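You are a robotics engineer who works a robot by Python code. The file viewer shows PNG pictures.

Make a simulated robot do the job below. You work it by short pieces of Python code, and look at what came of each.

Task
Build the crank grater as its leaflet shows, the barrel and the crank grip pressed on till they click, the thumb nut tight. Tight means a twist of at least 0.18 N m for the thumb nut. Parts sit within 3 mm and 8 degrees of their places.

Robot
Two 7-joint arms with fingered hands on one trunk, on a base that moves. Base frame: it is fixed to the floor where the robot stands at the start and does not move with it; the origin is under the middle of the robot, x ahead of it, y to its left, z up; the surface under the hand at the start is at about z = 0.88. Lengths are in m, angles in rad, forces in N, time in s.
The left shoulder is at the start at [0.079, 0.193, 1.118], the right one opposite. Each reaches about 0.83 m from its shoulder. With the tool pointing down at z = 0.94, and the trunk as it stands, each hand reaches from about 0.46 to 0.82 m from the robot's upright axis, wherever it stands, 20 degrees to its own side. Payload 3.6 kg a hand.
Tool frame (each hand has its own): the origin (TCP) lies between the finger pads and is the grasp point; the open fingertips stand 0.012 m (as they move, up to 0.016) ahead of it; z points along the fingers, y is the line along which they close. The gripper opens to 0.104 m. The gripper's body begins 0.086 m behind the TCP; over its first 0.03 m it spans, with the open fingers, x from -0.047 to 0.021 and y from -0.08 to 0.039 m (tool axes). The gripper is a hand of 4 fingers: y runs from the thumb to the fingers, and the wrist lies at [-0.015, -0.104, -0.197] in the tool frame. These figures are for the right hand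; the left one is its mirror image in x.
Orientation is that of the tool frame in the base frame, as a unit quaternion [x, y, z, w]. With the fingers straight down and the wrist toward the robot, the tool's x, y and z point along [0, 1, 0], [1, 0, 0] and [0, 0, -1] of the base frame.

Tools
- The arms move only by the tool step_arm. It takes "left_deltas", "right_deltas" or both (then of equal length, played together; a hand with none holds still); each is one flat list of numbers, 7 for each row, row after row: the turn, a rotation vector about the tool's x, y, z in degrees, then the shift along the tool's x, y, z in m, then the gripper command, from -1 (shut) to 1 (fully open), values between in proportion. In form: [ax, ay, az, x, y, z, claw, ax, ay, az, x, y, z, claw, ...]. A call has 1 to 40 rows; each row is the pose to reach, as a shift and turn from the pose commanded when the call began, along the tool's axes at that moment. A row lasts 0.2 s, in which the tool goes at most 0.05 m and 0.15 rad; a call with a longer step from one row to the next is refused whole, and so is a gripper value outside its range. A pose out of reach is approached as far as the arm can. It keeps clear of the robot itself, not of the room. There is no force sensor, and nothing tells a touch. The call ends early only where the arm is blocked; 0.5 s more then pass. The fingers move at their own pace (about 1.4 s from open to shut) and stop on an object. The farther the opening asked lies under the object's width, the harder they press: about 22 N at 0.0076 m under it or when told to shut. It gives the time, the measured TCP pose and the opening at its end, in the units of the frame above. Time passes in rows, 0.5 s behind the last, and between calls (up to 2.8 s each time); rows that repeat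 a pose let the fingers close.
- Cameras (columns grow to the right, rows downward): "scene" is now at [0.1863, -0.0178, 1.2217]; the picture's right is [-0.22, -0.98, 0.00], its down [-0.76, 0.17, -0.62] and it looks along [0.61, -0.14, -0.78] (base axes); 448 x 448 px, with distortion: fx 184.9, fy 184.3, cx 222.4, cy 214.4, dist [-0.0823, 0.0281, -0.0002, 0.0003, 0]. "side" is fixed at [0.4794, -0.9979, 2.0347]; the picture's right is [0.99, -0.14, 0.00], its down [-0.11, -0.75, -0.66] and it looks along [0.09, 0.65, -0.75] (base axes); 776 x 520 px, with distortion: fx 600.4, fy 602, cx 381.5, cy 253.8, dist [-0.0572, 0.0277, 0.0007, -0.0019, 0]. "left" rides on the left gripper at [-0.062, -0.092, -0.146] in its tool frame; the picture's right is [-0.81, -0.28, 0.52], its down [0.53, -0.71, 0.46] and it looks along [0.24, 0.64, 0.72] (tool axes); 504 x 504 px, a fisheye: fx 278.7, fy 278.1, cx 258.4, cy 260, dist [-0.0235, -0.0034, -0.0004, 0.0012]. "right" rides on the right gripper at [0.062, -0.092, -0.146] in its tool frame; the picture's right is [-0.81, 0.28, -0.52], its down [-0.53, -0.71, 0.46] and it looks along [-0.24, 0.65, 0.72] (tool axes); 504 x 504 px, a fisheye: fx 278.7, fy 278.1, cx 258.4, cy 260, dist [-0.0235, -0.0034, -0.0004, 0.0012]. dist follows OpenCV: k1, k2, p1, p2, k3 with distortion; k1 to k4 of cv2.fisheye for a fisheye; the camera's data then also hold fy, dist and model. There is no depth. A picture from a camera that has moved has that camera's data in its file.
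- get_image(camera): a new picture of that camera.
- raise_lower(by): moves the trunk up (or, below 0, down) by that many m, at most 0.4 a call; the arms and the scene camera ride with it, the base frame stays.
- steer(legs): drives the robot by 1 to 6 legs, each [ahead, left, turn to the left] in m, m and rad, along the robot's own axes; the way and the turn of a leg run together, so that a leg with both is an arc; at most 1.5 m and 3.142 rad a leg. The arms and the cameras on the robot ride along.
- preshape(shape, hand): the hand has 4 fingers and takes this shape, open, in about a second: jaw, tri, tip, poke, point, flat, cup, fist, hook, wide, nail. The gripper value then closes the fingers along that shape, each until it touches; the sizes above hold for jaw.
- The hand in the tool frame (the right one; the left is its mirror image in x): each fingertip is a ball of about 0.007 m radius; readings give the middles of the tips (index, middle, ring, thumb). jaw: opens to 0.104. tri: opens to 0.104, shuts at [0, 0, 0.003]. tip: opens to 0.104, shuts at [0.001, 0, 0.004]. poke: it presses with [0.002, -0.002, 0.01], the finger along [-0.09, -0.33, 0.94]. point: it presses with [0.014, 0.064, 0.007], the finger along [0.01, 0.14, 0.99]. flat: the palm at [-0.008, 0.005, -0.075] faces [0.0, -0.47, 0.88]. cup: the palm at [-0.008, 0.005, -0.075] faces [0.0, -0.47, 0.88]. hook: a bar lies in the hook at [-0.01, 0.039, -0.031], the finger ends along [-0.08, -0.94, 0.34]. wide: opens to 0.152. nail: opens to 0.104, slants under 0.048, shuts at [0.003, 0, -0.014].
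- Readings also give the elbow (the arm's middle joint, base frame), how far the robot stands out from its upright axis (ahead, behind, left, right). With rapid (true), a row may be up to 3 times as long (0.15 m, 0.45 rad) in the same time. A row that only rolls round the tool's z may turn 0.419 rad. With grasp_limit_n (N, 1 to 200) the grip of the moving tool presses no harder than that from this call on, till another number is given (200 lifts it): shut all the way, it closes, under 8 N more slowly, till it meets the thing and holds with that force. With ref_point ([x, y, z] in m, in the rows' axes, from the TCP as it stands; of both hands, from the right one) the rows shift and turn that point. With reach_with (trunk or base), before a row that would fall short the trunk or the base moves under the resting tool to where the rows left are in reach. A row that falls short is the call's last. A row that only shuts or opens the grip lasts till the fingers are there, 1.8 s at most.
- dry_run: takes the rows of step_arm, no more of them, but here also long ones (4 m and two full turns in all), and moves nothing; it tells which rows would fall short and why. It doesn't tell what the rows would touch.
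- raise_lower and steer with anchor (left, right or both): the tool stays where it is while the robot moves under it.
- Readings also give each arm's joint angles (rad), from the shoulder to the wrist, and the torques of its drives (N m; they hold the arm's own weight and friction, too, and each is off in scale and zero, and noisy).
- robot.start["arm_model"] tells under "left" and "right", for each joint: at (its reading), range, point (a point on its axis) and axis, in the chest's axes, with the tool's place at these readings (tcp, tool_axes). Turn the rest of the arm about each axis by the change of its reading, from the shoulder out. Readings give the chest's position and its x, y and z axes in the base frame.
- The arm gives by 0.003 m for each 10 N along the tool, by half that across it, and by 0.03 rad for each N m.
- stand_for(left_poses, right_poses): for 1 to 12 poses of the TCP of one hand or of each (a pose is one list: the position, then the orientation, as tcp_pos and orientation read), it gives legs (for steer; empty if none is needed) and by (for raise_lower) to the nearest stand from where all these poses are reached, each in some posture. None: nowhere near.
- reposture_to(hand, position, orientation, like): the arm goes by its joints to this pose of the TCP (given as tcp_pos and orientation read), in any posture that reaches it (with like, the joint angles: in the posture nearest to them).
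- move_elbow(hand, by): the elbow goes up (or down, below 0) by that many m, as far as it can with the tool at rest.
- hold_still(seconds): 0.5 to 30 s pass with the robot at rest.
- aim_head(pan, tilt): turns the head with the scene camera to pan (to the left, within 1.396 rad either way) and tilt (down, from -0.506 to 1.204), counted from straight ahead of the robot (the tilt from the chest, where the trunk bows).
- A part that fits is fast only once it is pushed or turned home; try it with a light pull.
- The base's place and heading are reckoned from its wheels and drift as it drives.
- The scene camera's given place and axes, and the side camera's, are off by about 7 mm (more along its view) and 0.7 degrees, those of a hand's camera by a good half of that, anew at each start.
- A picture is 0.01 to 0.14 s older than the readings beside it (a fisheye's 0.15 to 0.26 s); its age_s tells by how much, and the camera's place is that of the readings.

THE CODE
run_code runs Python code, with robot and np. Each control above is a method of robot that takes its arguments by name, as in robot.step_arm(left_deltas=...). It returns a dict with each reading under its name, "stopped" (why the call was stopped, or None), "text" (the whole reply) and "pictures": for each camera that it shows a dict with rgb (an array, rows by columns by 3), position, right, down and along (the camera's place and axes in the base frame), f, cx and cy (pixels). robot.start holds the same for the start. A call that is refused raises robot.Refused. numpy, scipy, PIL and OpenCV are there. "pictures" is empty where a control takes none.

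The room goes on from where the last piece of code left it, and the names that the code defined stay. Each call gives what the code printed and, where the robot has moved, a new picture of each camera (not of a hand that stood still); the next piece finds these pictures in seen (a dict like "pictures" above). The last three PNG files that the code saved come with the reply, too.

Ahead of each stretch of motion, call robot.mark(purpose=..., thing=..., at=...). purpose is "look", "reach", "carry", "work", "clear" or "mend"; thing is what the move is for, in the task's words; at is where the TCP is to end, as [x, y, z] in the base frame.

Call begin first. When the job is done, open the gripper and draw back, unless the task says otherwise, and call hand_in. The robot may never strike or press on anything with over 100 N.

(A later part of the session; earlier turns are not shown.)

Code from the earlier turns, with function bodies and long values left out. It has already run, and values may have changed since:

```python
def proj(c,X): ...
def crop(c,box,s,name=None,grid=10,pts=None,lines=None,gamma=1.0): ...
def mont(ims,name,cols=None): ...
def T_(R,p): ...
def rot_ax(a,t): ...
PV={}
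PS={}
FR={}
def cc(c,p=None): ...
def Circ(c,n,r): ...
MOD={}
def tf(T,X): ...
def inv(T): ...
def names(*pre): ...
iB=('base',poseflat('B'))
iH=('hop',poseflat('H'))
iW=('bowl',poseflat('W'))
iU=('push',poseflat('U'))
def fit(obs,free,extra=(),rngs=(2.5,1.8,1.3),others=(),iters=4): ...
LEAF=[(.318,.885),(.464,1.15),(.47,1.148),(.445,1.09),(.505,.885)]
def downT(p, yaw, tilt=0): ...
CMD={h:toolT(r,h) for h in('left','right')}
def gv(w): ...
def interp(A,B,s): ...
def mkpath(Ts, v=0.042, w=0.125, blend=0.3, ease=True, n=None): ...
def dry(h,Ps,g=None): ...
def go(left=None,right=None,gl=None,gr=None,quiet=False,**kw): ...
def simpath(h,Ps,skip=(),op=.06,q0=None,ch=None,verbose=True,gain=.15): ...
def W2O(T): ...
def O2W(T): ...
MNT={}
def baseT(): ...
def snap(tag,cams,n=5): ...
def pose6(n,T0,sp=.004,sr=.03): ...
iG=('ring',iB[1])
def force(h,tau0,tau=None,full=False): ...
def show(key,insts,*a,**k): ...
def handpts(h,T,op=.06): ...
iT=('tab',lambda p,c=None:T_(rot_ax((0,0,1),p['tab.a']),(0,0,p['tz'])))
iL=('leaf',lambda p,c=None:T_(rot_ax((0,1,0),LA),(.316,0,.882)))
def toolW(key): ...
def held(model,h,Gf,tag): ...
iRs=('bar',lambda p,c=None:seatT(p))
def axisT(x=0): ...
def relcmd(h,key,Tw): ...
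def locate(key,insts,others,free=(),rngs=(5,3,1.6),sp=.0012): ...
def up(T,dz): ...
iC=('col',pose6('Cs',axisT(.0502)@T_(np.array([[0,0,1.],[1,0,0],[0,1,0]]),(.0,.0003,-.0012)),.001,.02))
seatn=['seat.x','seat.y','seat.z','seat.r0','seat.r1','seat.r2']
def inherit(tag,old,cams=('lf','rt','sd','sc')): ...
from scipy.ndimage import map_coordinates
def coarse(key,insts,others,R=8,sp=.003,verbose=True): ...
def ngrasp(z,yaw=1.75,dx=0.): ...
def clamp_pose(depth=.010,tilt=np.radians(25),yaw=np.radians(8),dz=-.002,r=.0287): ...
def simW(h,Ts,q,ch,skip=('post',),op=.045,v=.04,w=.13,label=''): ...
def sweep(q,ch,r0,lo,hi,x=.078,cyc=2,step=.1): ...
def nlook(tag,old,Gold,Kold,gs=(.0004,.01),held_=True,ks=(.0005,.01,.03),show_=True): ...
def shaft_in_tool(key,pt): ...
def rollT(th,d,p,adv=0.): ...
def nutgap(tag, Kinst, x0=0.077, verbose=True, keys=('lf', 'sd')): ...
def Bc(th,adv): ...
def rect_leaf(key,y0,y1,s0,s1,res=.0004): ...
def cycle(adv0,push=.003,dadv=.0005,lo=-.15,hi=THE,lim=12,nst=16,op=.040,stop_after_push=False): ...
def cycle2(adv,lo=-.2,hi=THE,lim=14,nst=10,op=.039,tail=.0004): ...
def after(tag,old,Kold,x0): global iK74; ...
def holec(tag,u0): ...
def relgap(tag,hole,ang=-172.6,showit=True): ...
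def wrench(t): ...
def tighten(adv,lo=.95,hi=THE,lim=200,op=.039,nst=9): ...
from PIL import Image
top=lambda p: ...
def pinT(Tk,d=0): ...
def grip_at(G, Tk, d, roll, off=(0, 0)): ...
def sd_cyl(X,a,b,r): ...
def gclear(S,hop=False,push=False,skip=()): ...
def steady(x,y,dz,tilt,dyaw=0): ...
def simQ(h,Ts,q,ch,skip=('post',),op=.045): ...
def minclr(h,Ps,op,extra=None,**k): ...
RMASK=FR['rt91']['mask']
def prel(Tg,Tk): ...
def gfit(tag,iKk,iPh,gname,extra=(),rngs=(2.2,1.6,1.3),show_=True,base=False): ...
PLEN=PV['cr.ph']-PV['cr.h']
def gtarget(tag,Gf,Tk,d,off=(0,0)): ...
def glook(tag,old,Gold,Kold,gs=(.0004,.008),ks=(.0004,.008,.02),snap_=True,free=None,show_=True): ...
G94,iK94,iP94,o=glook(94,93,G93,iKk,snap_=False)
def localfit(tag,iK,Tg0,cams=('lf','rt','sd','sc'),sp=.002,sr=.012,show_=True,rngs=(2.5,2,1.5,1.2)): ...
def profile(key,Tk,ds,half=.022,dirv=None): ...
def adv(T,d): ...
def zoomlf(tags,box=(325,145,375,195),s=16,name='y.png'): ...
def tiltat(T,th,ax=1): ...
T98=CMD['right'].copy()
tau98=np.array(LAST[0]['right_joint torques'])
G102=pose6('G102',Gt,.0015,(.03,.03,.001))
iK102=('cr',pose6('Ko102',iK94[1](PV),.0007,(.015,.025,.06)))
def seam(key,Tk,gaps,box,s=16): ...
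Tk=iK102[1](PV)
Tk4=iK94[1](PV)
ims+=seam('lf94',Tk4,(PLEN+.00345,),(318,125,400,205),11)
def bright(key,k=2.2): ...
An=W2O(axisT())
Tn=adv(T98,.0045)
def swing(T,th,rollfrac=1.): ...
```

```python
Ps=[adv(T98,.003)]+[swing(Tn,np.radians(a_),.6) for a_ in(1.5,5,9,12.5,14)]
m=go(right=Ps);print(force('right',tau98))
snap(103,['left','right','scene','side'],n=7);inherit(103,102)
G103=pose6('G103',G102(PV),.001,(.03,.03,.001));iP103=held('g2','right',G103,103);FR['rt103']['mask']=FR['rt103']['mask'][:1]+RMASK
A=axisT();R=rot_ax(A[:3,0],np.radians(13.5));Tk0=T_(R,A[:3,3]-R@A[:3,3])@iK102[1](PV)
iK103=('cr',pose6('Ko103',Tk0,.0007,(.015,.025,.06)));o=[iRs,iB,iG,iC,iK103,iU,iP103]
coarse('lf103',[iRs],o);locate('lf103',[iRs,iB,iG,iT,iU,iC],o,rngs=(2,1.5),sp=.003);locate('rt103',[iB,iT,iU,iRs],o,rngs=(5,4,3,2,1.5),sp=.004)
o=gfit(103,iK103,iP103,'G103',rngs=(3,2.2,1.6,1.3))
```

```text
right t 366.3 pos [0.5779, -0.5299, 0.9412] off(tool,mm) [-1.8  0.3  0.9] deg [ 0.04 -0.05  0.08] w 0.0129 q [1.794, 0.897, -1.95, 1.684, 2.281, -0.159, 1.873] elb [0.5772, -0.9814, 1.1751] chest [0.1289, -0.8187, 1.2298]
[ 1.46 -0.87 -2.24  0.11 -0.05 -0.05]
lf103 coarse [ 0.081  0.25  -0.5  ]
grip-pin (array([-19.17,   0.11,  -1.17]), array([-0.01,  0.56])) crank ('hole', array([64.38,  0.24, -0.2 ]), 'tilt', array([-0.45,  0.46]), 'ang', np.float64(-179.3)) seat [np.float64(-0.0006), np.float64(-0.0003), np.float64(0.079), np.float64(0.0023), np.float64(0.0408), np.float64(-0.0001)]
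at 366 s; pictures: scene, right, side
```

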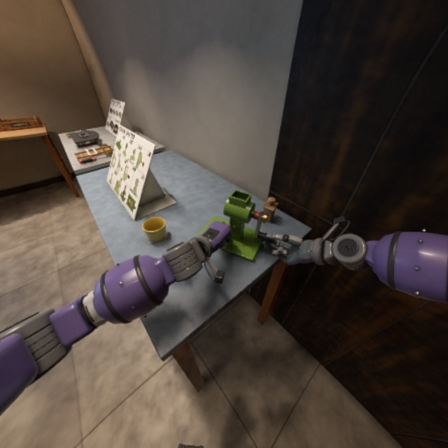

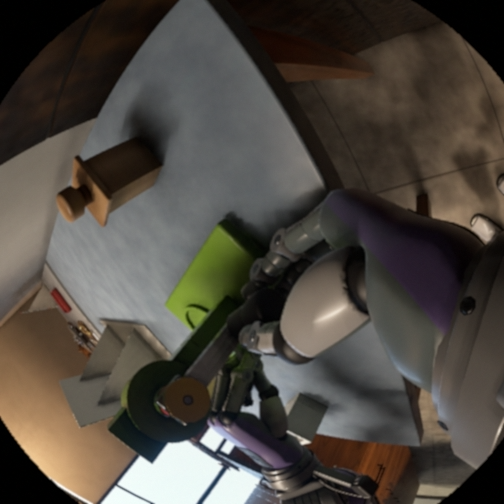

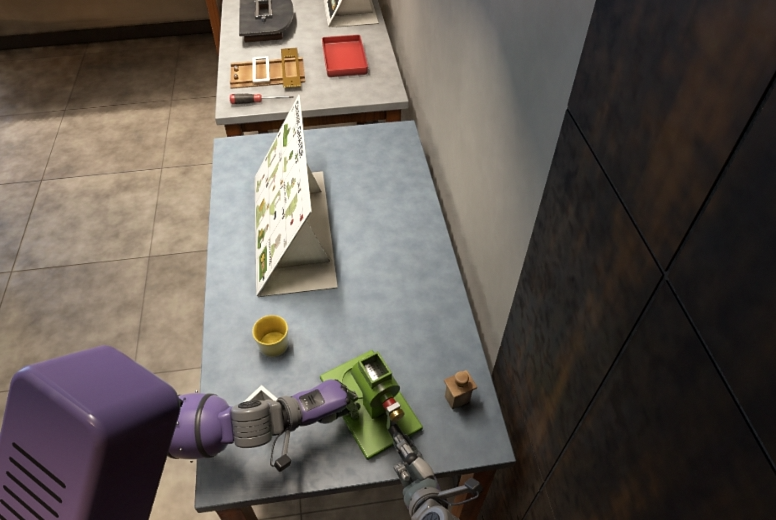

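View /workdir/runs/start0/m103.png

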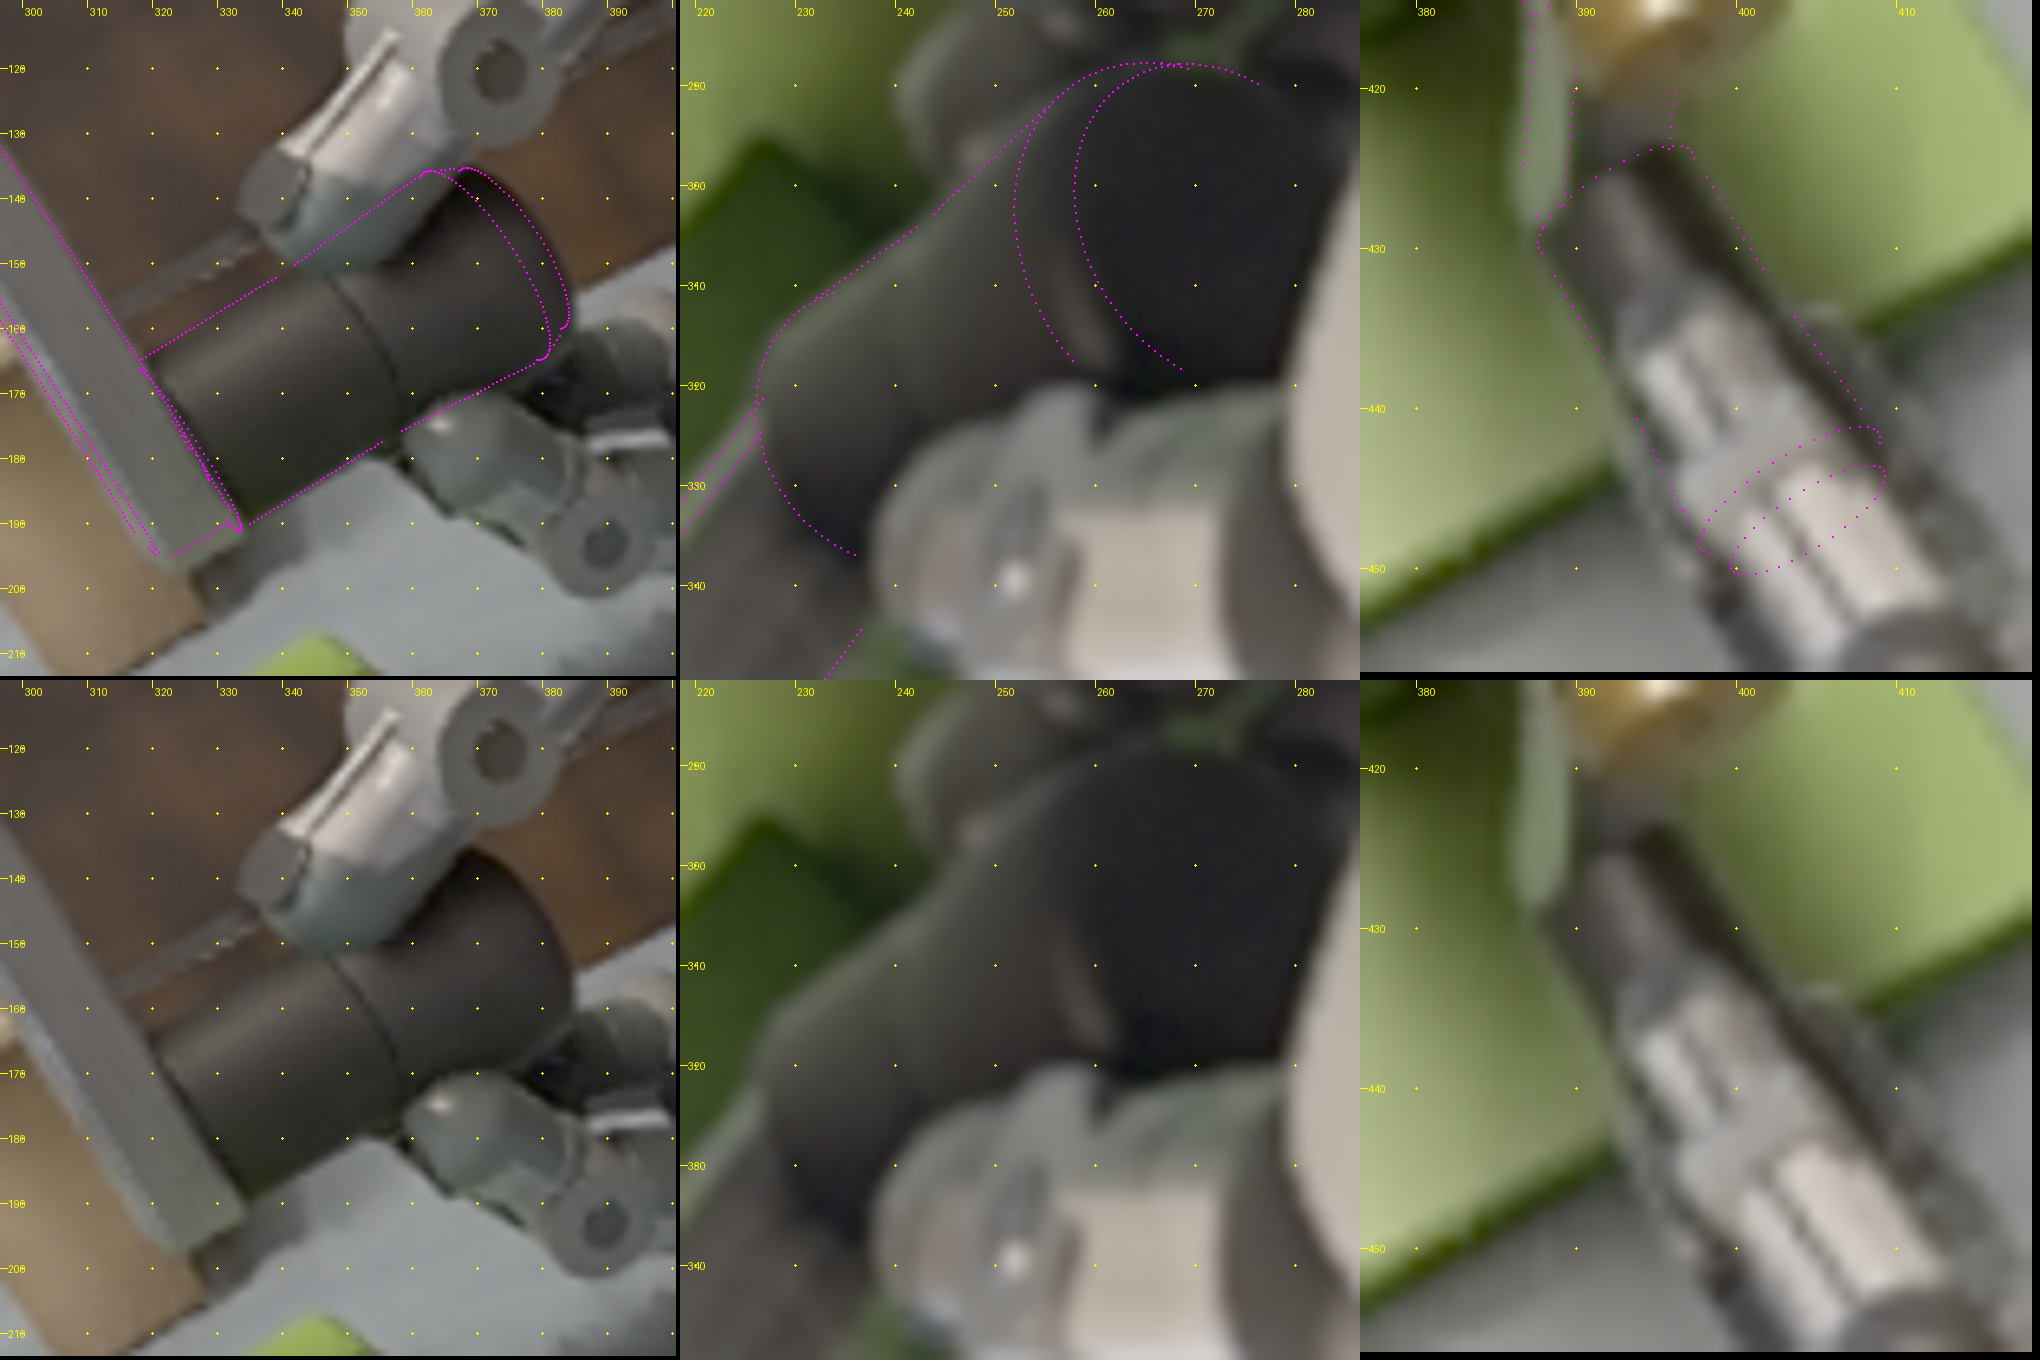

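```python
import os,glob
print([os.path.basename(f) for f in sorted(glob.glob('/workdir/runs/start0/*.png'),key=os.path.getmtime)][:60])
print(list(FR)[:50]);print(LEAF if not callable(LEAF) else '')
print({n:round(PV[n],4) for n in PV if n.startswith('leaf') or n.startswith('L.')})
```

```text
['a.png', 'c.png', 'b.png', 'a43.png', 'm43.png', 'm44.png', 'm45.png', 'm46.png', 'm47.png', 'l47.png', 's47.png', 'm48.png', 'm48b.png', 'm49.png', 'm50.png', 'm51.png', 'm51b.png', 'm52.png', 'm53.png', 'm53b.png', 'm54.png', 'm54b.png', 'm54c.png', 'l54.png', 'm54d.png', 'm55.png', 'm55b.png', 'm56.png', 'm57.png', 'm57b.png', 'm58.png', 'm59.png', 'm60.png', 'm61.png', 'm61b.png', 't47.png', 't25.png', 'm62.png', 'm63.png', 'm64.png', 'm66.png', 'm67.png', 'm69.png', 'm69b.png', 'm71.png', 'n71.png', 'p71.png', 'm72.png', 'm73.png', 'm74.png', 'm75.png', 'm76.png', 'g76.png', 'g77.png', 'rg77.png', 'leaf6.png', 'gg78.png', 'gg79.png', 'gg80.png', 'gg81.png']
['sd0', 'sc0', 'lf0', 'rt0', 'sc1', 'sc2', 'lf2', 'rt2', 'sd2', 'sc3', 'rt3', 'lf3', 'rt4', 'sc4', 'lf4', 'rt5', 'lf5', 'sc5', 'rt6', 'sc6', 'sd6', 'rt7', 'sc7', 'sd7', 'rt8', 'sc8', 'sd8', 'rt9', 'sc9', 'sd9', 'rt10', 'sc10', 'sd10', 'rt11', 'sc11', 'sd11', 'rt12', 'sc12', 'sd12', 'rt13', 'sc13', 'sd13', 'rt14', 'sc14', 'sd14', 'rt15', 'sc15', 'sd15', 'rt16', 'sc16']
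[(0.318, 0.885), (0.464, 1.15), (0.47, 1.148), (0.445, 1.09), (0.505, 0.885)]
{}
at 366 s; pictures: none, as the robot has not moved
```

```python
TLf=iL[1](PV,None)
def rect_leaf(key,y0,y1,z0,z1,res=.0003):
    ys=np.arange(y1,y0,-res);zs=np.arange(z1,z0,-res);Y,Z=np.meshgrid(ys,zs);X=np.c_[np.full(Y.size,-.002),Y.ravel(),Z.ravel()]
    uv=proj(cc(key),tf(TLf,X));g=FR[key]['rgb'].astype(float)
    im=np.stack([map_coordinates(g[...,c],[uv[:,1],uv[:,0]],order=3) for c in range(3)],1).reshape(*Y.shape,3);return Image.fromarray(np.clip(im,0,255).astype(np.uint8))
def leafscore(key,y,z):
    try: C=cc(key)
    except Exception: return 0
    X=tf(TLf,np.array([[0,y,z],[0,y+.01,z],[0,y,z+.01]]));
    if tf(inv(TLf),C['position'])[0]>0 or (X[0]-C['position'])@C['along']<.02: return 0
    uv=proj(C,X);H,W=FR[key]['rgb'].shape[:2]
    if not(25<uv[0,0]<W-25 and 25<uv[0,1]<H-25): return 0
    return abs(np.cross(uv[1]-uv[0],uv[2]-uv[0]))**.5
for nm,y,z in(('8',-.06,.135),('9',.26,.045),('10',.155,.045),('fin',.05,.045),('top',-.06,.045)):
    print(nm,sorted([(round(leafscore(k,y,z),1),k) for k in FR],reverse=True)[:6])
mont([rect_leaf('sc0',-.115,.318,0,.2,.00035),rect_leaf('sc1',-.115,.318,0,.2,.00035)],'lf_.png',1)
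```

```text
8 [(np.float64(9.4), 'sc91'), (np.float64(6.9), 'sc1'), (np.float64(6.3), 'lf0'), (np.float64(5.9), 'sc0'), (np.float64(5.3), 'sc9'), (np.float64(5.3), 'sc8')]
9 [(np.float64(6.0), 'sc25'), (np.float64(5.9), 'sc28'), (np.float64(5.9), 'sc24'), (np.float64(5.8), 'sc0'), (np.float64(4.6), 'sc23'), (np.float64(4.6), 'sc22')]
10 [(np.float64(7.2), 'sc11'), (np.float64(7.1), 'sc9'), (np.float64(7.1), 'sc8'), (np.float64(7.1), 'sc7'), (np.float64(7.1), 'sc6'), (np.float64(7.1), 'sc5')]
fin [(np.float64(5.4), 'sc91'), (np.float64(5.4), 'sc9'), (np.float64(5.4), 'sc87'), (np.float64(5.4), 'sc8'), (np.float64(5.4), 'sc7'), (np.float64(5.4), 'sc6')]
top [(np.float64(6.0), 'sc1'), (np.float64(5.0), 'sc0'), (np.float64(4.7), 'sc9'), (np.float64(4.7), 'sc8'), (np.float64(4.7), 'sc7'), (np.float64(4.7), 'sc6')]
at 366 s; pictures: lf_.png
```

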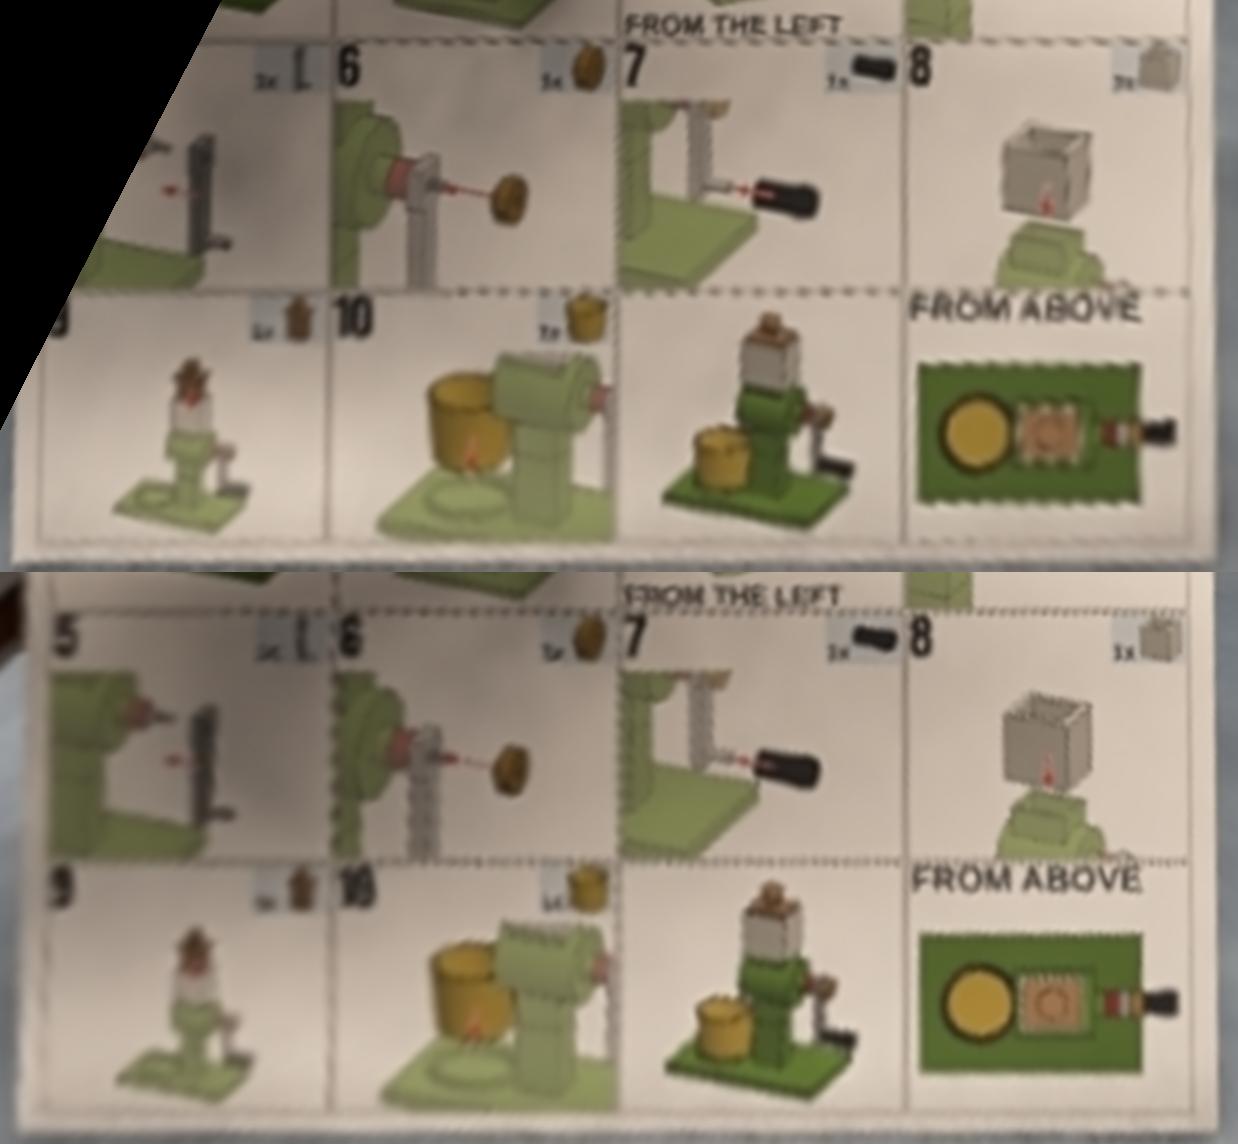

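```python
ims=[rect_leaf(k,-.11,0.0,.085,.19,.00016) for k in('sc91','sc1','lf0')]
def around(key,X,rr,s,gamma=.7,k=1.):
    u=proj(cc(key),np.array(X,float)[None])[0];return crop(bright(key,k),(u[0]-rr,u[1]-rr,u[0]+rr,u[1]+rr),s,gamma=gamma)
Hc=(PV['H.x'],PV['H.y'],.915)
ims+=[around('lf92',Hc,34,10,.6),around('rt92',Hc,34,10,.6),around('sd92',Hc,28,12,.6)]
mont(ims,'h8.png',3)
```

```text
at 366 s; pictures: none, as the robot has not moved
```

View /workdir/runs/start0/h8.png

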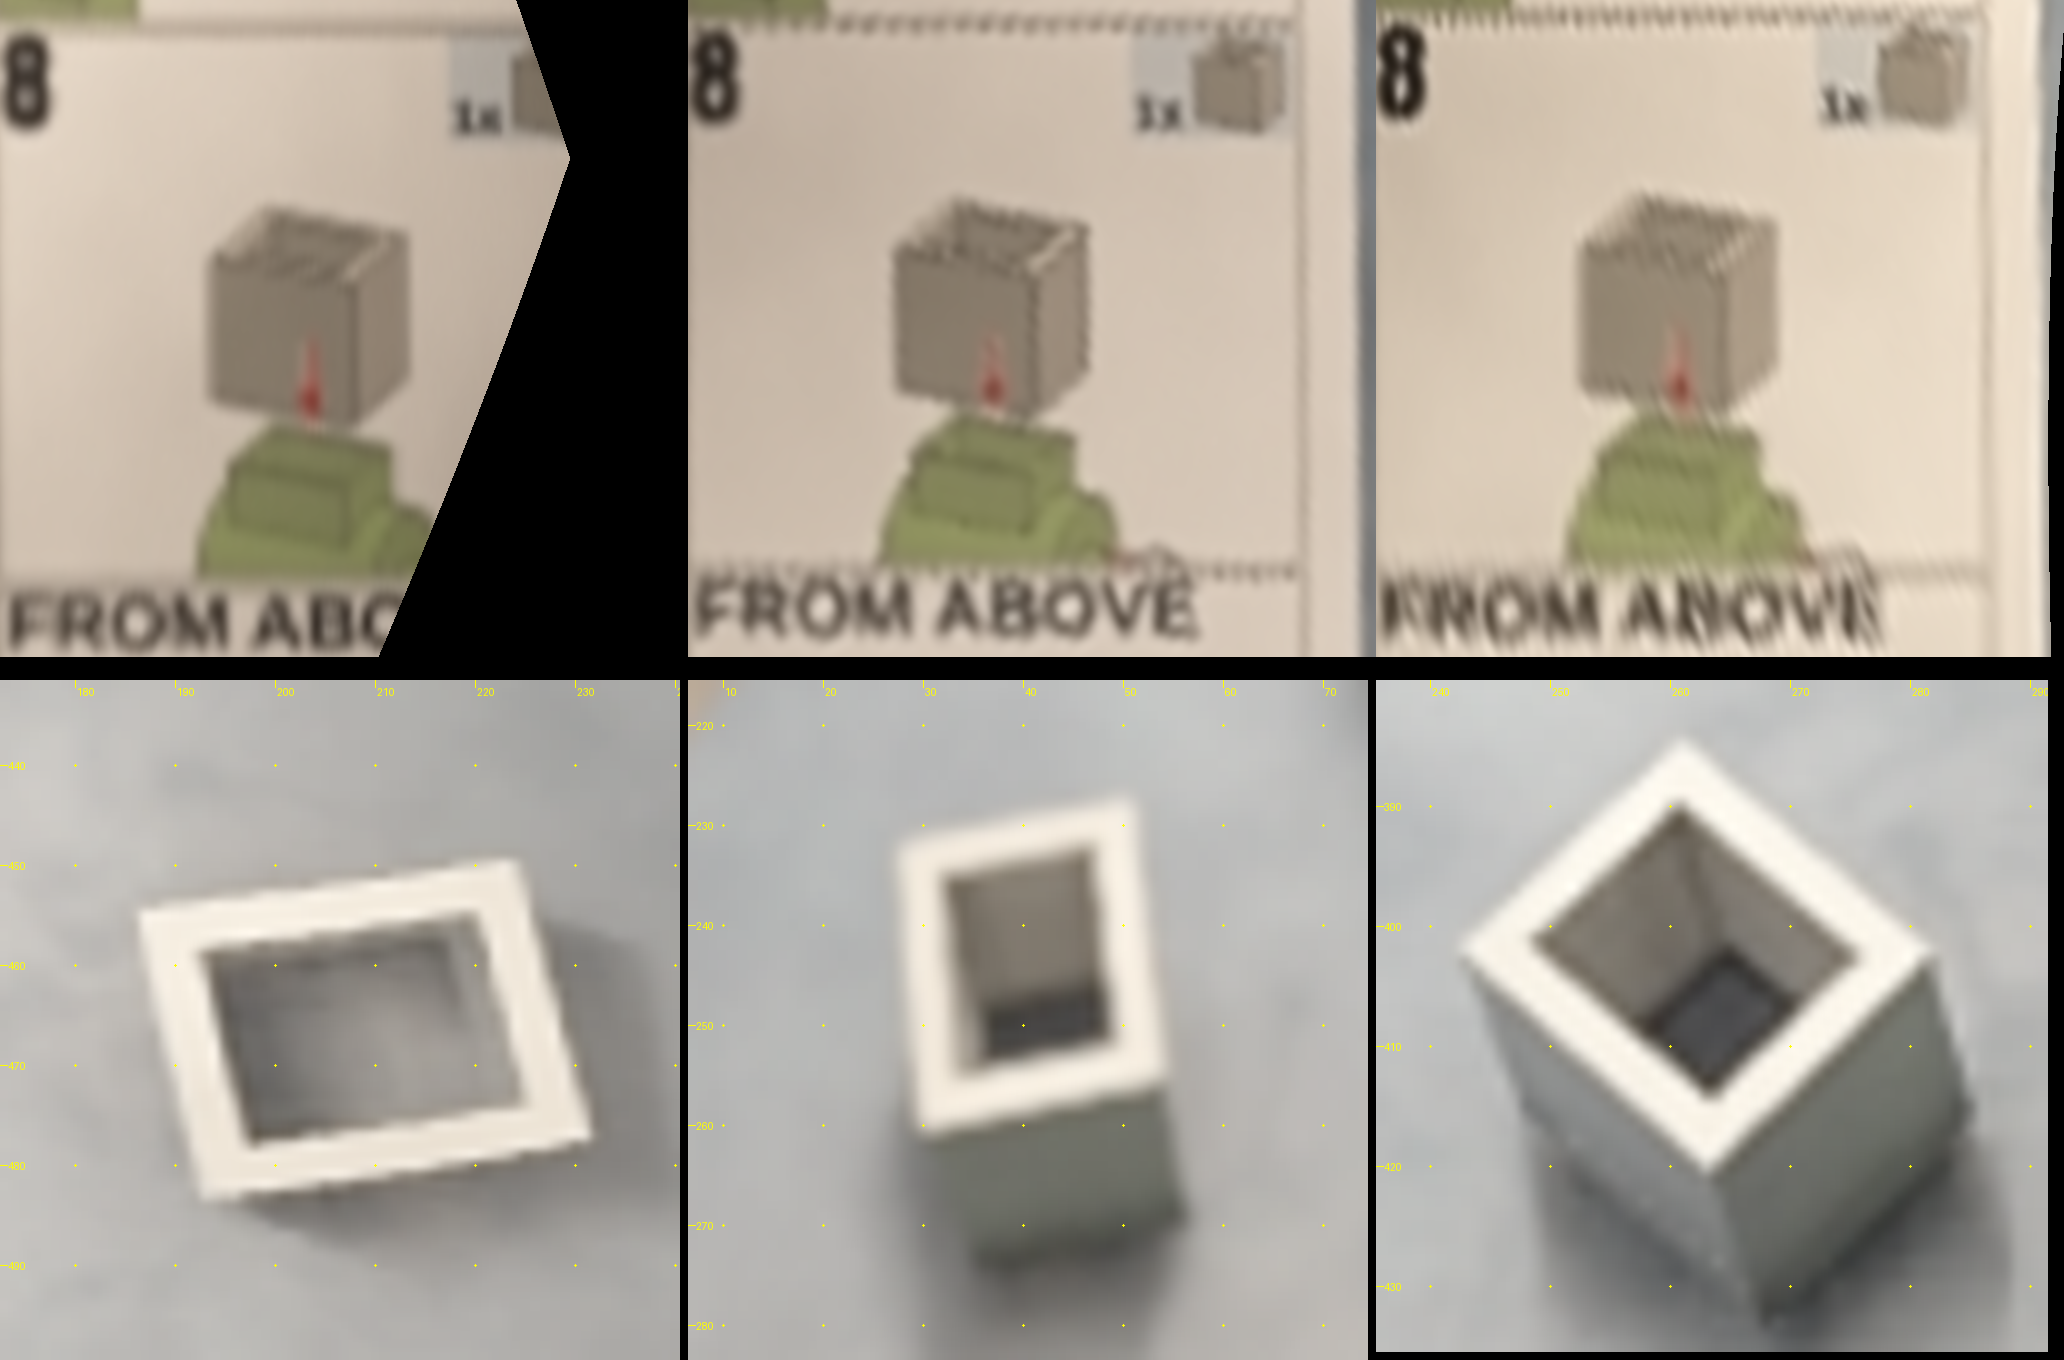

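```python
Tk=iK103[1](PV);zc=W2O(Tk)[:3,2];UY=1.4
R0=CMD['right'];R1=adv(R0,-.04);Tu=W2O(downT((PV['U.x'],PV['U.y'],.968),UY));R3=up(Tu,.045)
def camview(h,Tw,X):
    C=dict(cc('rt103' if h=='right' else 'lf103'));M_=Tw@MNT[h];C.update(position=M_[:3,3],right=M_[:3,0],down=M_[:3,1],along=M_[:3,2]);return M_[:3,3],proj(C,np.array(X))
Xc=tf(axisT(),np.array([[.0257,-.0207,.0498],[.0257,.0207,.0498],[0,0,.11],[0,0,-.057]]))
for s,pz,dx in((0,1.03,.02),(.15,1.02,.02),(.3,1.0,.02),(.3,1.03,.0),(.45,1.0,.02),(.45,1.03,.02),(.6,1.03,.02)):
    T=interp(R1,R3,s);p=R1[:3,3]+zc*dx+(R3[:3,3]-R1[:3,3])*s*.6;T[:3,3]=[p[0],p[1],pz];c,uv=camview('right',O2W(T),Xc)
    print(s,pz,'tcp',tf(inv(baseT()),O2W(T)[:3,3]).round(3),'cam',tf(inv(baseT()),c).round(3),uv.round(0).tolist())
```

```text
0 1.03 tcp [0.163 0.001 0.15 ] cam [0.314 0.035 0.25 ] [[195.0, 385.0], [164.0, 360.0], [141.0, 415.0], [223.0, 312.0]]
0.15 1.02 tcp [0.156 0.015 0.14 ] cam [0.283 0.056 0.266] [[155.0, 384.0], [133.0, 347.0], [88.0, 395.0], [203.0, 321.0]]
0.3 1.0 tcp [0.148 0.03  0.12 ] cam [0.25  0.064 0.27 ] [[103.0, 373.0], [93.0, 326.0], [28.0, 357.0], [170.0, 323.0]]
0.3 1.03 tcp [0.128 0.03  0.15 ] cam [0.23  0.064 0.3  ] [[142.0, 370.0], [135.0, 323.0], [64.0, 357.0], [201.0, 320.0]]
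0.45 1.0 tcp [0.141 0.044 0.12 ] cam [0.218 0.059 0.287] [[71.0, 338.0], [81.0, 287.0], [-1.0, 291.0], [149.0, 312.0]]
0.45 1.03 tcp [0.141 0.044 0.15 ] cam [0.218 0.059 0.317] [[101.0, 340.0], [111.0, 293.0], [32.0, 298.0], [167.0, 314.0]]
0.6 1.03 tcp [0.134 0.059 0.15 ] cam [0.191 0.045 0.325] [[77.0, 304.0], [107.0, 261.0], [24.0, 231.0], [144.0, 302.0]]
at 366 s; pictures: none, as the robot has not moved
```

```python
s=.2;Rw=interp(R1,R3,s);p=R1[:3,3]+zc*.012+(R3[:3,3]-R1[:3,3])*s*.6;Rw[:3,3]=[p[0],p[1],1.012];print(camview('right',O2W(Rw),Xc))
PRa=[R0,R0,R0];gRa=[gv(.03),gv(.036),gv(.036)]
PRb=mkpath([R0,adv(R0,-.05),Rw],v=.028,blend=.3);PR=PRa+PRb
HY=PV['H.a']+np.pi/2;Th=W2O(downT((PV['H.x'],PV['H.y'],.929),HY));L0=CMD['left'];Bo=W2O(baseT())
L1=up(L0,.03);L1[:3,3]-=Bo[:3,1]*.012
L2=interp(L0,Th,.45);L2[2,3]=.995
PLb=mkpath([L0,L1,L2,up(Th,.06),up(Th,.042)],v=.035);PL=[L0]*2+PLb
n=max(len(PL),len(PR));print(len(PR),len(PL))
gl=[-1 if np.linalg.norm(p[:2,3]-L0[:2,3])<.03 else gv(.072) for p in PL];print(gl)
simpath('right',PR,gain=0,op=.036,skip=('post','grip'));simpath('left',PL,gain=0,op=.072,skip=('post',))
print(minclr('right',PR,.036),[min(gclear(handpts('left',O2W(p),0 if g<0 else .072)).values())[0] for p,g in zip(PL,gl)])
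dry('right',PR);dry('left',PL)
```

```text
(array([ 0.7059, -0.6607,  1.1464]), array([[140.481 , 384.7292],
       [121.5359, 343.1854],
       [ 68.23  , 388.0737],
       [195.5756, 323.0817]]))
11 11
[-1, -1, -1, -1, 0.3846153846153846, 0.3846153846153846, 0.3846153846153846, 0.3846153846153846, 0.3846153846153846, 0.3846153846153846, 0.3846153846153846]
right 11 rows; err 0.0 lim (0.57, 5, 4) {'table': (0.013, 14, 3)} end q [ 1.88  1.   -1.76  1.61  2.17 -0.58  1.5 ] elbow [ 0.576 -1.013  1.2  ]
left 11 rows; err 0.0 lim (0.21, 4, 9) {'table': (-0.011, 12, 0), 'hop': (0.015, 10, 10)} end q [ 1.04  0.89 -0.68  2.3   0.65 -1.61  0.94] elbow [-0.027 -0.393  1.066]
[(0.018, 'plate', 1, 0), (0.018, 'plate', 1, 1), (0.018, 'plate', 1, 2)] [-0.007, -0.007, 0.006, 0.023, 0.006, 0.023, 0.049, 0.078, 0.109, 0.115, 0.109]
dry: every row is in reach
dry: every row is in reach
at 366 s; pictures: scene, side
```

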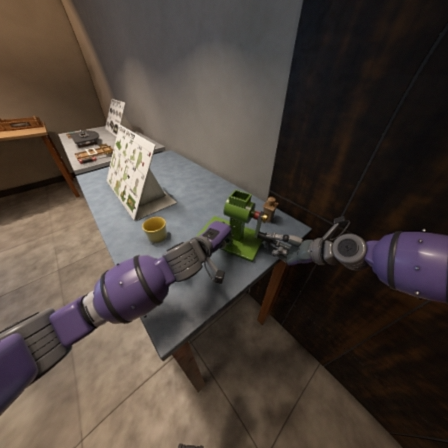

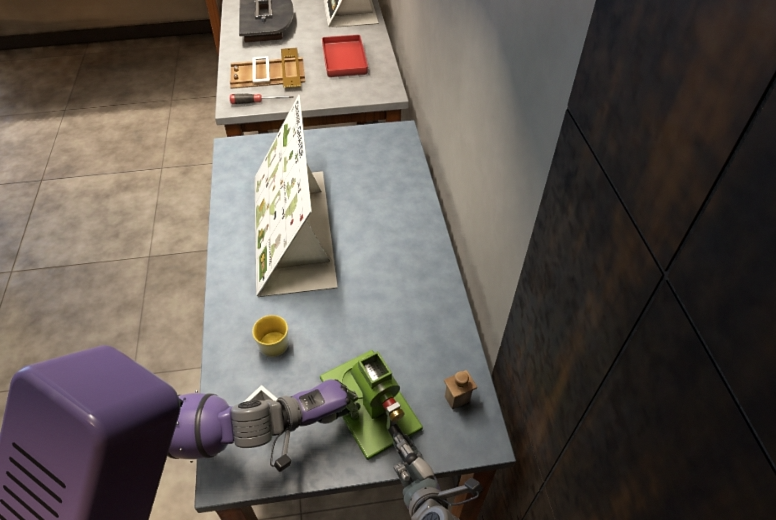

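```python
R2=adv(R0,-.042)
robot.mark(purpose='clear',thing='crank grip',at=[float(v) for v in O2W(R2)[:3,3].round(3)])
m=go(right=[R0,R0,adv(R0,-.004),adv(R0,-.016),adv(R0,-.032),R2],gr=[gv(.03)]+[gv(.036)]*5,left=[L0,L0,up(L0,.004),interp(L0,L1,.45),interp(L0,L1,.8),L1],gl=-1,quiet=True)
robot.mark(purpose='reach',thing='hopper',at=[.332,-.417,.929])
PL=mkpath([L1,L2,up(Th,.06),up(Th,.042)],v=.035);PR=mkpath([R2,Rw],n=len(PL))
gl=[-1 if np.linalg.norm(p[:2,3]-L0[:2,3])<.04 else gv(.072) for p in PL]
m=go(left=PL,right=PR,gl=gl);print(m['left_fingertips'])
snap(104,['left','right','scene','side'],n=7)
```

```text
left t 371.4 pos [0.3276, -0.4072, 0.9718] off(tool,mm) [-2.2  3.1 -0.9] deg [ 0.1  -0.05  0.09] w 0.0704 q [1.044, 0.881, -0.693, 2.29, 0.644, -1.611, 0.937] elb [-0.0233, -0.3942, 1.0675] chest [0.1288, -0.8184, 1.2326]
right t 371.4 pos [0.6119, -0.5645, 1.0137] off(tool,mm) [ 0.2 -1.7 -0.9] deg [0.15 0.07 0.15] w 0.0365 q [1.857, 1.009, -1.733, 1.616, 2.157, -0.59, 1.51] elb [0.5764, -1.0168, 1.1981] chest [0.1288, -0.8184, 1.2326]
[[-0.0095, 0.0429, 0.004], [0.007, 0.0424, 0.0041], [0.0243, -0.007, -0.056], [0.0001, -0.044, 0.0037]]
at 371 s; pictures: scene, right, left, side
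```

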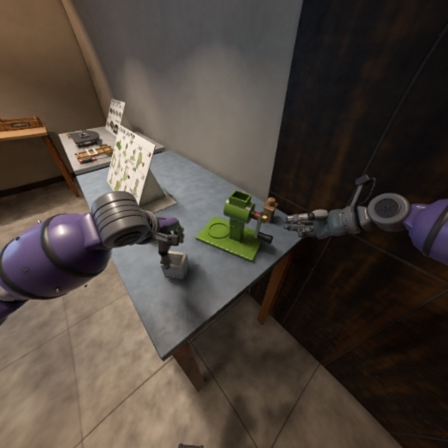

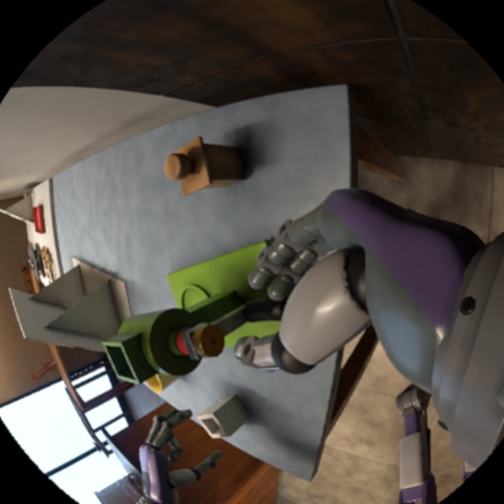

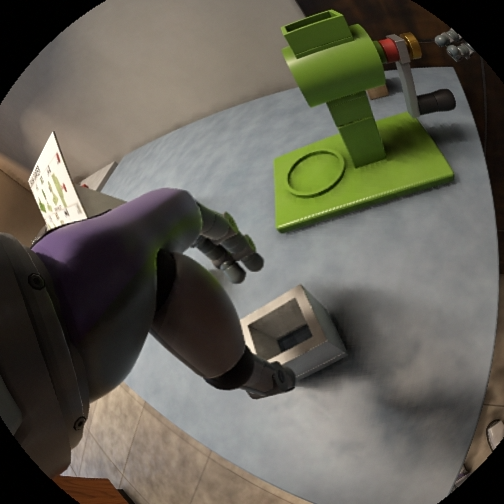

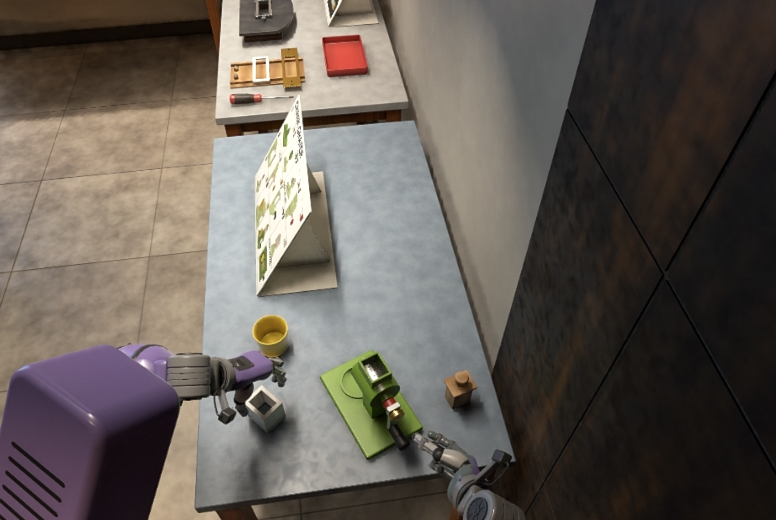

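```python
inherit(104,103,('sd','sc'))
iKf=iK103;iPf=('g2',lambda p,c=None:pinT(iKf[1](p),.0005))
o=[iRs,iB,iG,iC,iKf,iPf,iU,iH,iW]
coarse('lf104',[iB],o);locate('lf104',[iRs,iB,iG,iT,iC,iKf],o,rngs=(3,2,1.5),sp=.003);locate('rt104',[iB,iT,iU,iRs],o,rngs=(4,3,2,1.5),sp=.003)
old={n:PV[n] for n in names('H')+names('hop')}
for n,s_ in(('H.x',.003),('H.y',.003),('H.a',.03)): PS[n]=(PV[n],s_)
sg,M=fit([(k,iH) for k in('lf104','rt104','sd104','sc104')],names('H'),rngs=(4,3,2,1.5),others=o)
print({n:(round(PV[n],4),round(old[n],4)) for n in names('H')})
print('hopper in tool',(inv(toolW('lf104'))@iH[1](PV,None)).round(4))
mont([show('lf104',[iH],(225,270,365,410),5.5,others=o,gamma=.6),show('lf104',[iRs,iB,iG,iKf,iPf],(260,0,480,240),3.3,others=o,gamma=.6),show('sd104',[iH],(235,378,295,438),12,others=o,gamma=.6),crop(FR['sd92'],(235,378,295,438),12,gamma=.6)],'m104.png',2)
```

```text
lf104 coarse [0.105 1.    1.   ]
{'H.x': (np.float64(0.3322), np.float64(0.3324)), 'H.y': (np.float64(-0.4165), np.float64(-0.4167)), 'H.a': (np.float64(-0.8402), np.float64(-0.8422))}
hopper in tool [[-1.      0.0055  0.0015  0.0009]
 [ 0.0055  1.      0.0003 -0.0025]
 [-0.0014  0.0003 -1.      0.0918]
 [ 0.      0.      0.      1.    ]]
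at 371 s; pictures: m104.png
```

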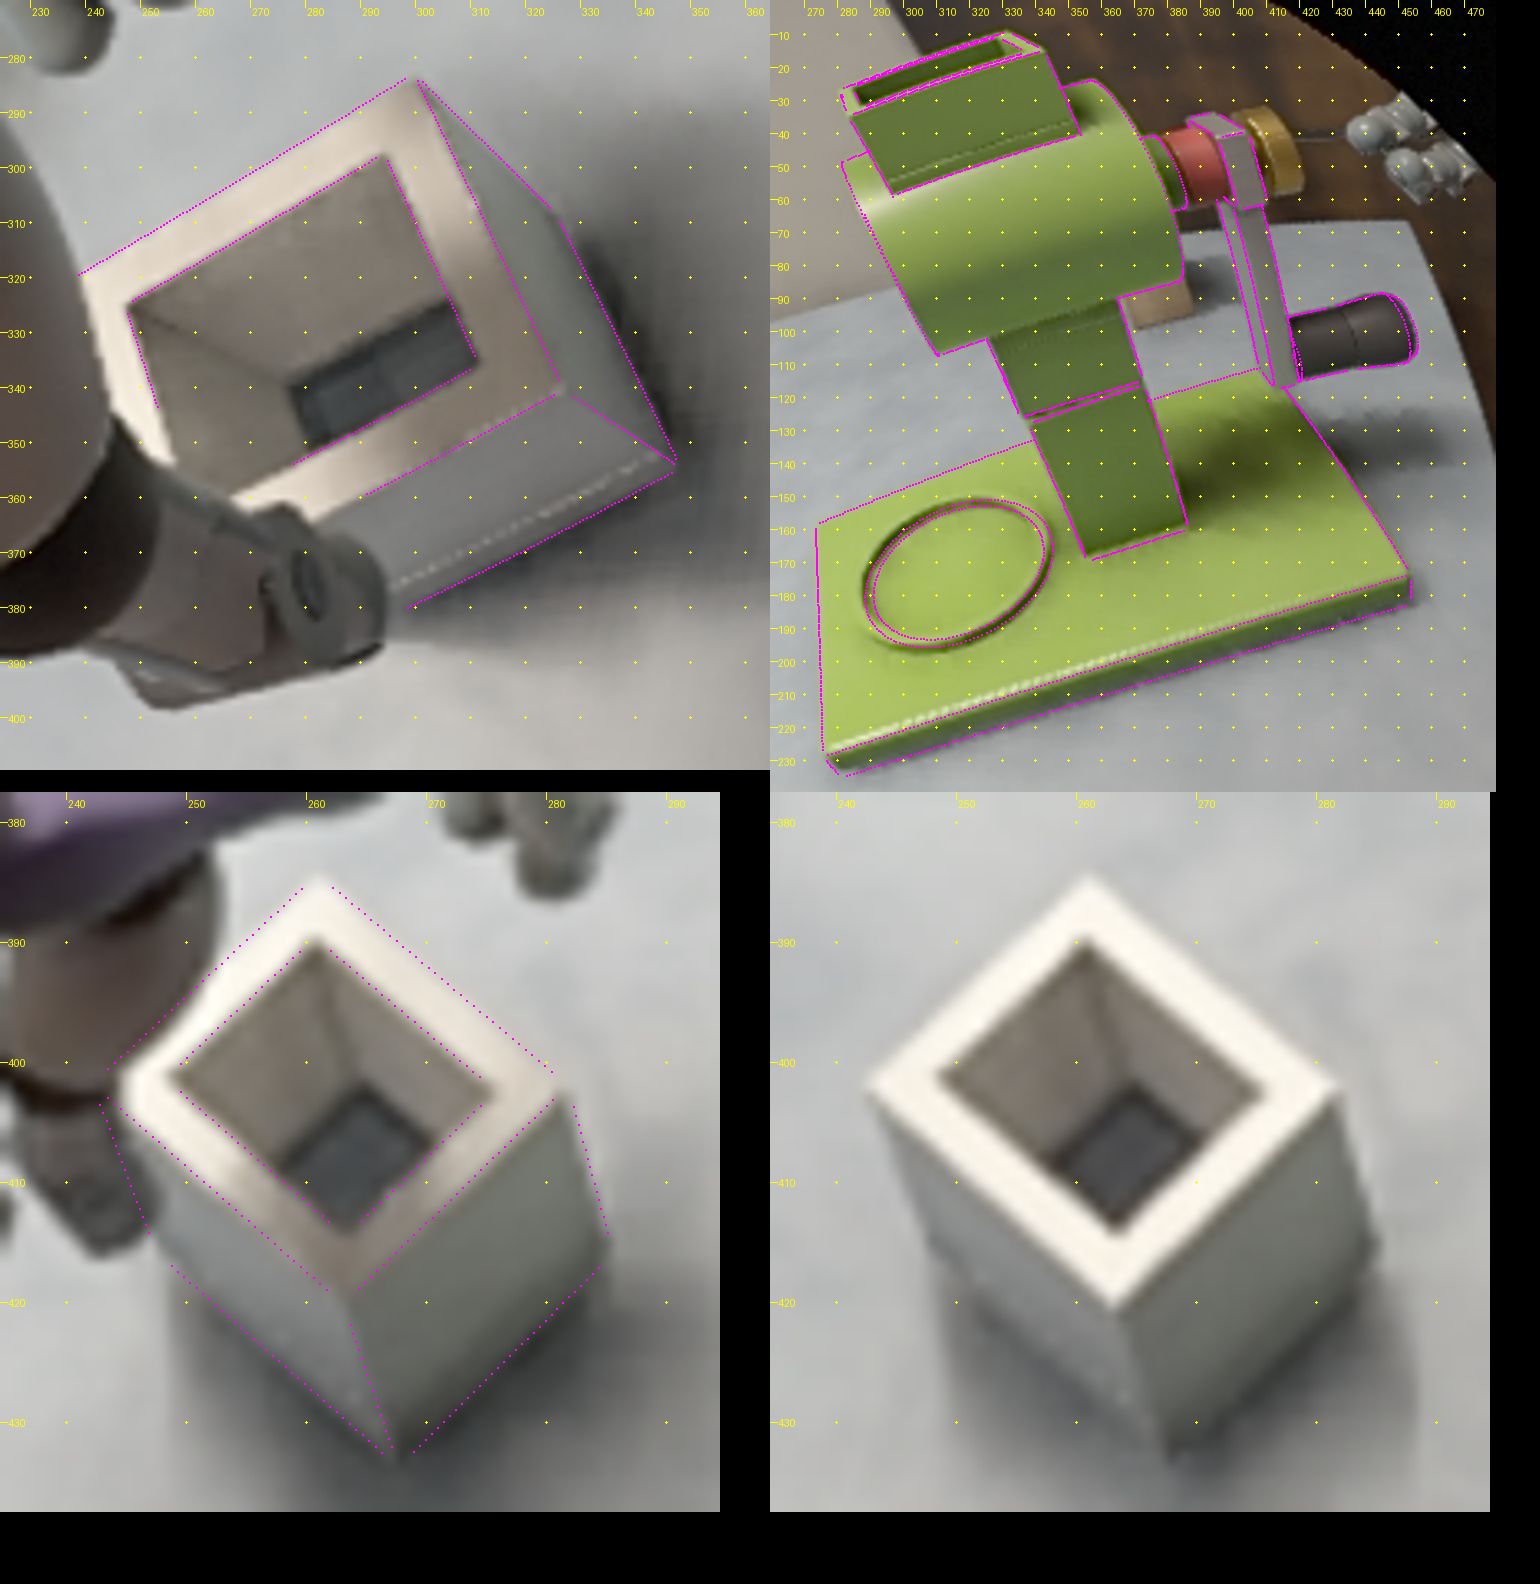

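```python
for n in names('hop'): PS[n]=(PV[n],.0004)
sg,M=fit([(k,iH) for k in('lf104','rt104','sd104','sd92','lf92','rt92')],names('H')+names('hop'),rngs=(2,1.5),others=o);print({n:round(PV[n],4) for n in names('H')+names('hop')})
# height of the skirt's seam
C=cc('lf104');Th0=iH[1](PV,None)
for z in(.008,.010,.012,.014): print(z,proj(C,tf(Th0,np.array([[0,-PV['hop.y'],z],[.02,-PV['hop.y'],z],[-.02,-PV['hop.y'],z]]))).round(1).tolist())
HY=PV['H.a']+np.pi/2;Tg=relcmd('left','lf104',downT((PV['H.x'],PV['H.y'],.927),HY))
Ps=mkpath([CMD['left'],up(Tg,.025),Tg],v=.018);simpath('left',Ps,gain=0,op=.07,skip=('hop',))
m=go(left=Ps+[Tg]*5,gl=[gv(.072)]*(len(Ps)-1)+[gv(.066),gv(.06)]+[-1]*4,grasp_limit_n=12)
m=go(left=[Tg]*2,gl=-1,grasp_limit_n=18);print(m['left_fingertips'])
snap(105,['left','right','side'],n=5);inherit(105,104,('lf','rt','sd'))
mont([show('lf105',[iH],(215,240,375,410),5,others=o,gamma=.6),show('sd105',[iH],(235,378,295,438),12,others=o,gamma=.6)],'m105.png',2)
```

```text
{'H.x': np.float64(0.3323), 'H.y': np.float64(-0.4165), 'H.a': np.float64(-0.8415), 'hop.x': np.float64(0.0299), 'hop.y': np.float64(0.0249), 'hop.h': np.float64(0.0617), 'hop.w': np.float64(0.0079)}
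0.008 [[315.1, 369.2], [335.6, 358.6], [295.2, 378.9]]
0.01 [[314.3, 368.9], [334.9, 358.2], [294.3, 378.7]]
0.012 [[313.5, 368.7], [334.3, 357.9], [293.4, 378.5]]
0.014 [[312.7, 368.4], [333.6, 357.5], [292.4, 378.3]]
left 5 rows; err 0.0 lim (0.22, 4, 0) {'table': (0.034, 10, 4)} end q [ 0.93  0.9  -0.73  2.26  0.53 -1.49  0.96] elbow [-0.043 -0.404  1.056]
left t 374.8 pos [0.3222, -0.4098, 0.9259] off(tool,mm) [-1.6 -0.3  0.4] deg [ 0.19 -0.01 -0.08] w 0.0455 q [0.929, 0.894, -0.731, 2.264, 0.531, -1.501, 0.956] elb [-0.0426, -0.4048, 1.0527] chest [0.1289, -0.8184, 1.2326]
left t 375.4 pos [0.3223, -0.4098, 0.926] off(tool,mm) [-1.7 -0.2  0.3] deg [ 0.19 -0.01 -0.08] w 0.0438 q [0.929, 0.894, -0.731, 2.264, 0.531, -1.501, 0.955] elb [-0.0426, -0.4048, 1.0527] chest [0.1289, -0.8184, 1.2327]
[[-0.0086, 0.0296, 0.0043], [0.0096, 0.0303, 0.0043], [0.0247, -0.0045, -0.0648], [-0.0006, -0.0291, 0.0025]]
at 375 s; pictures: scene, left, side, m105.png
```

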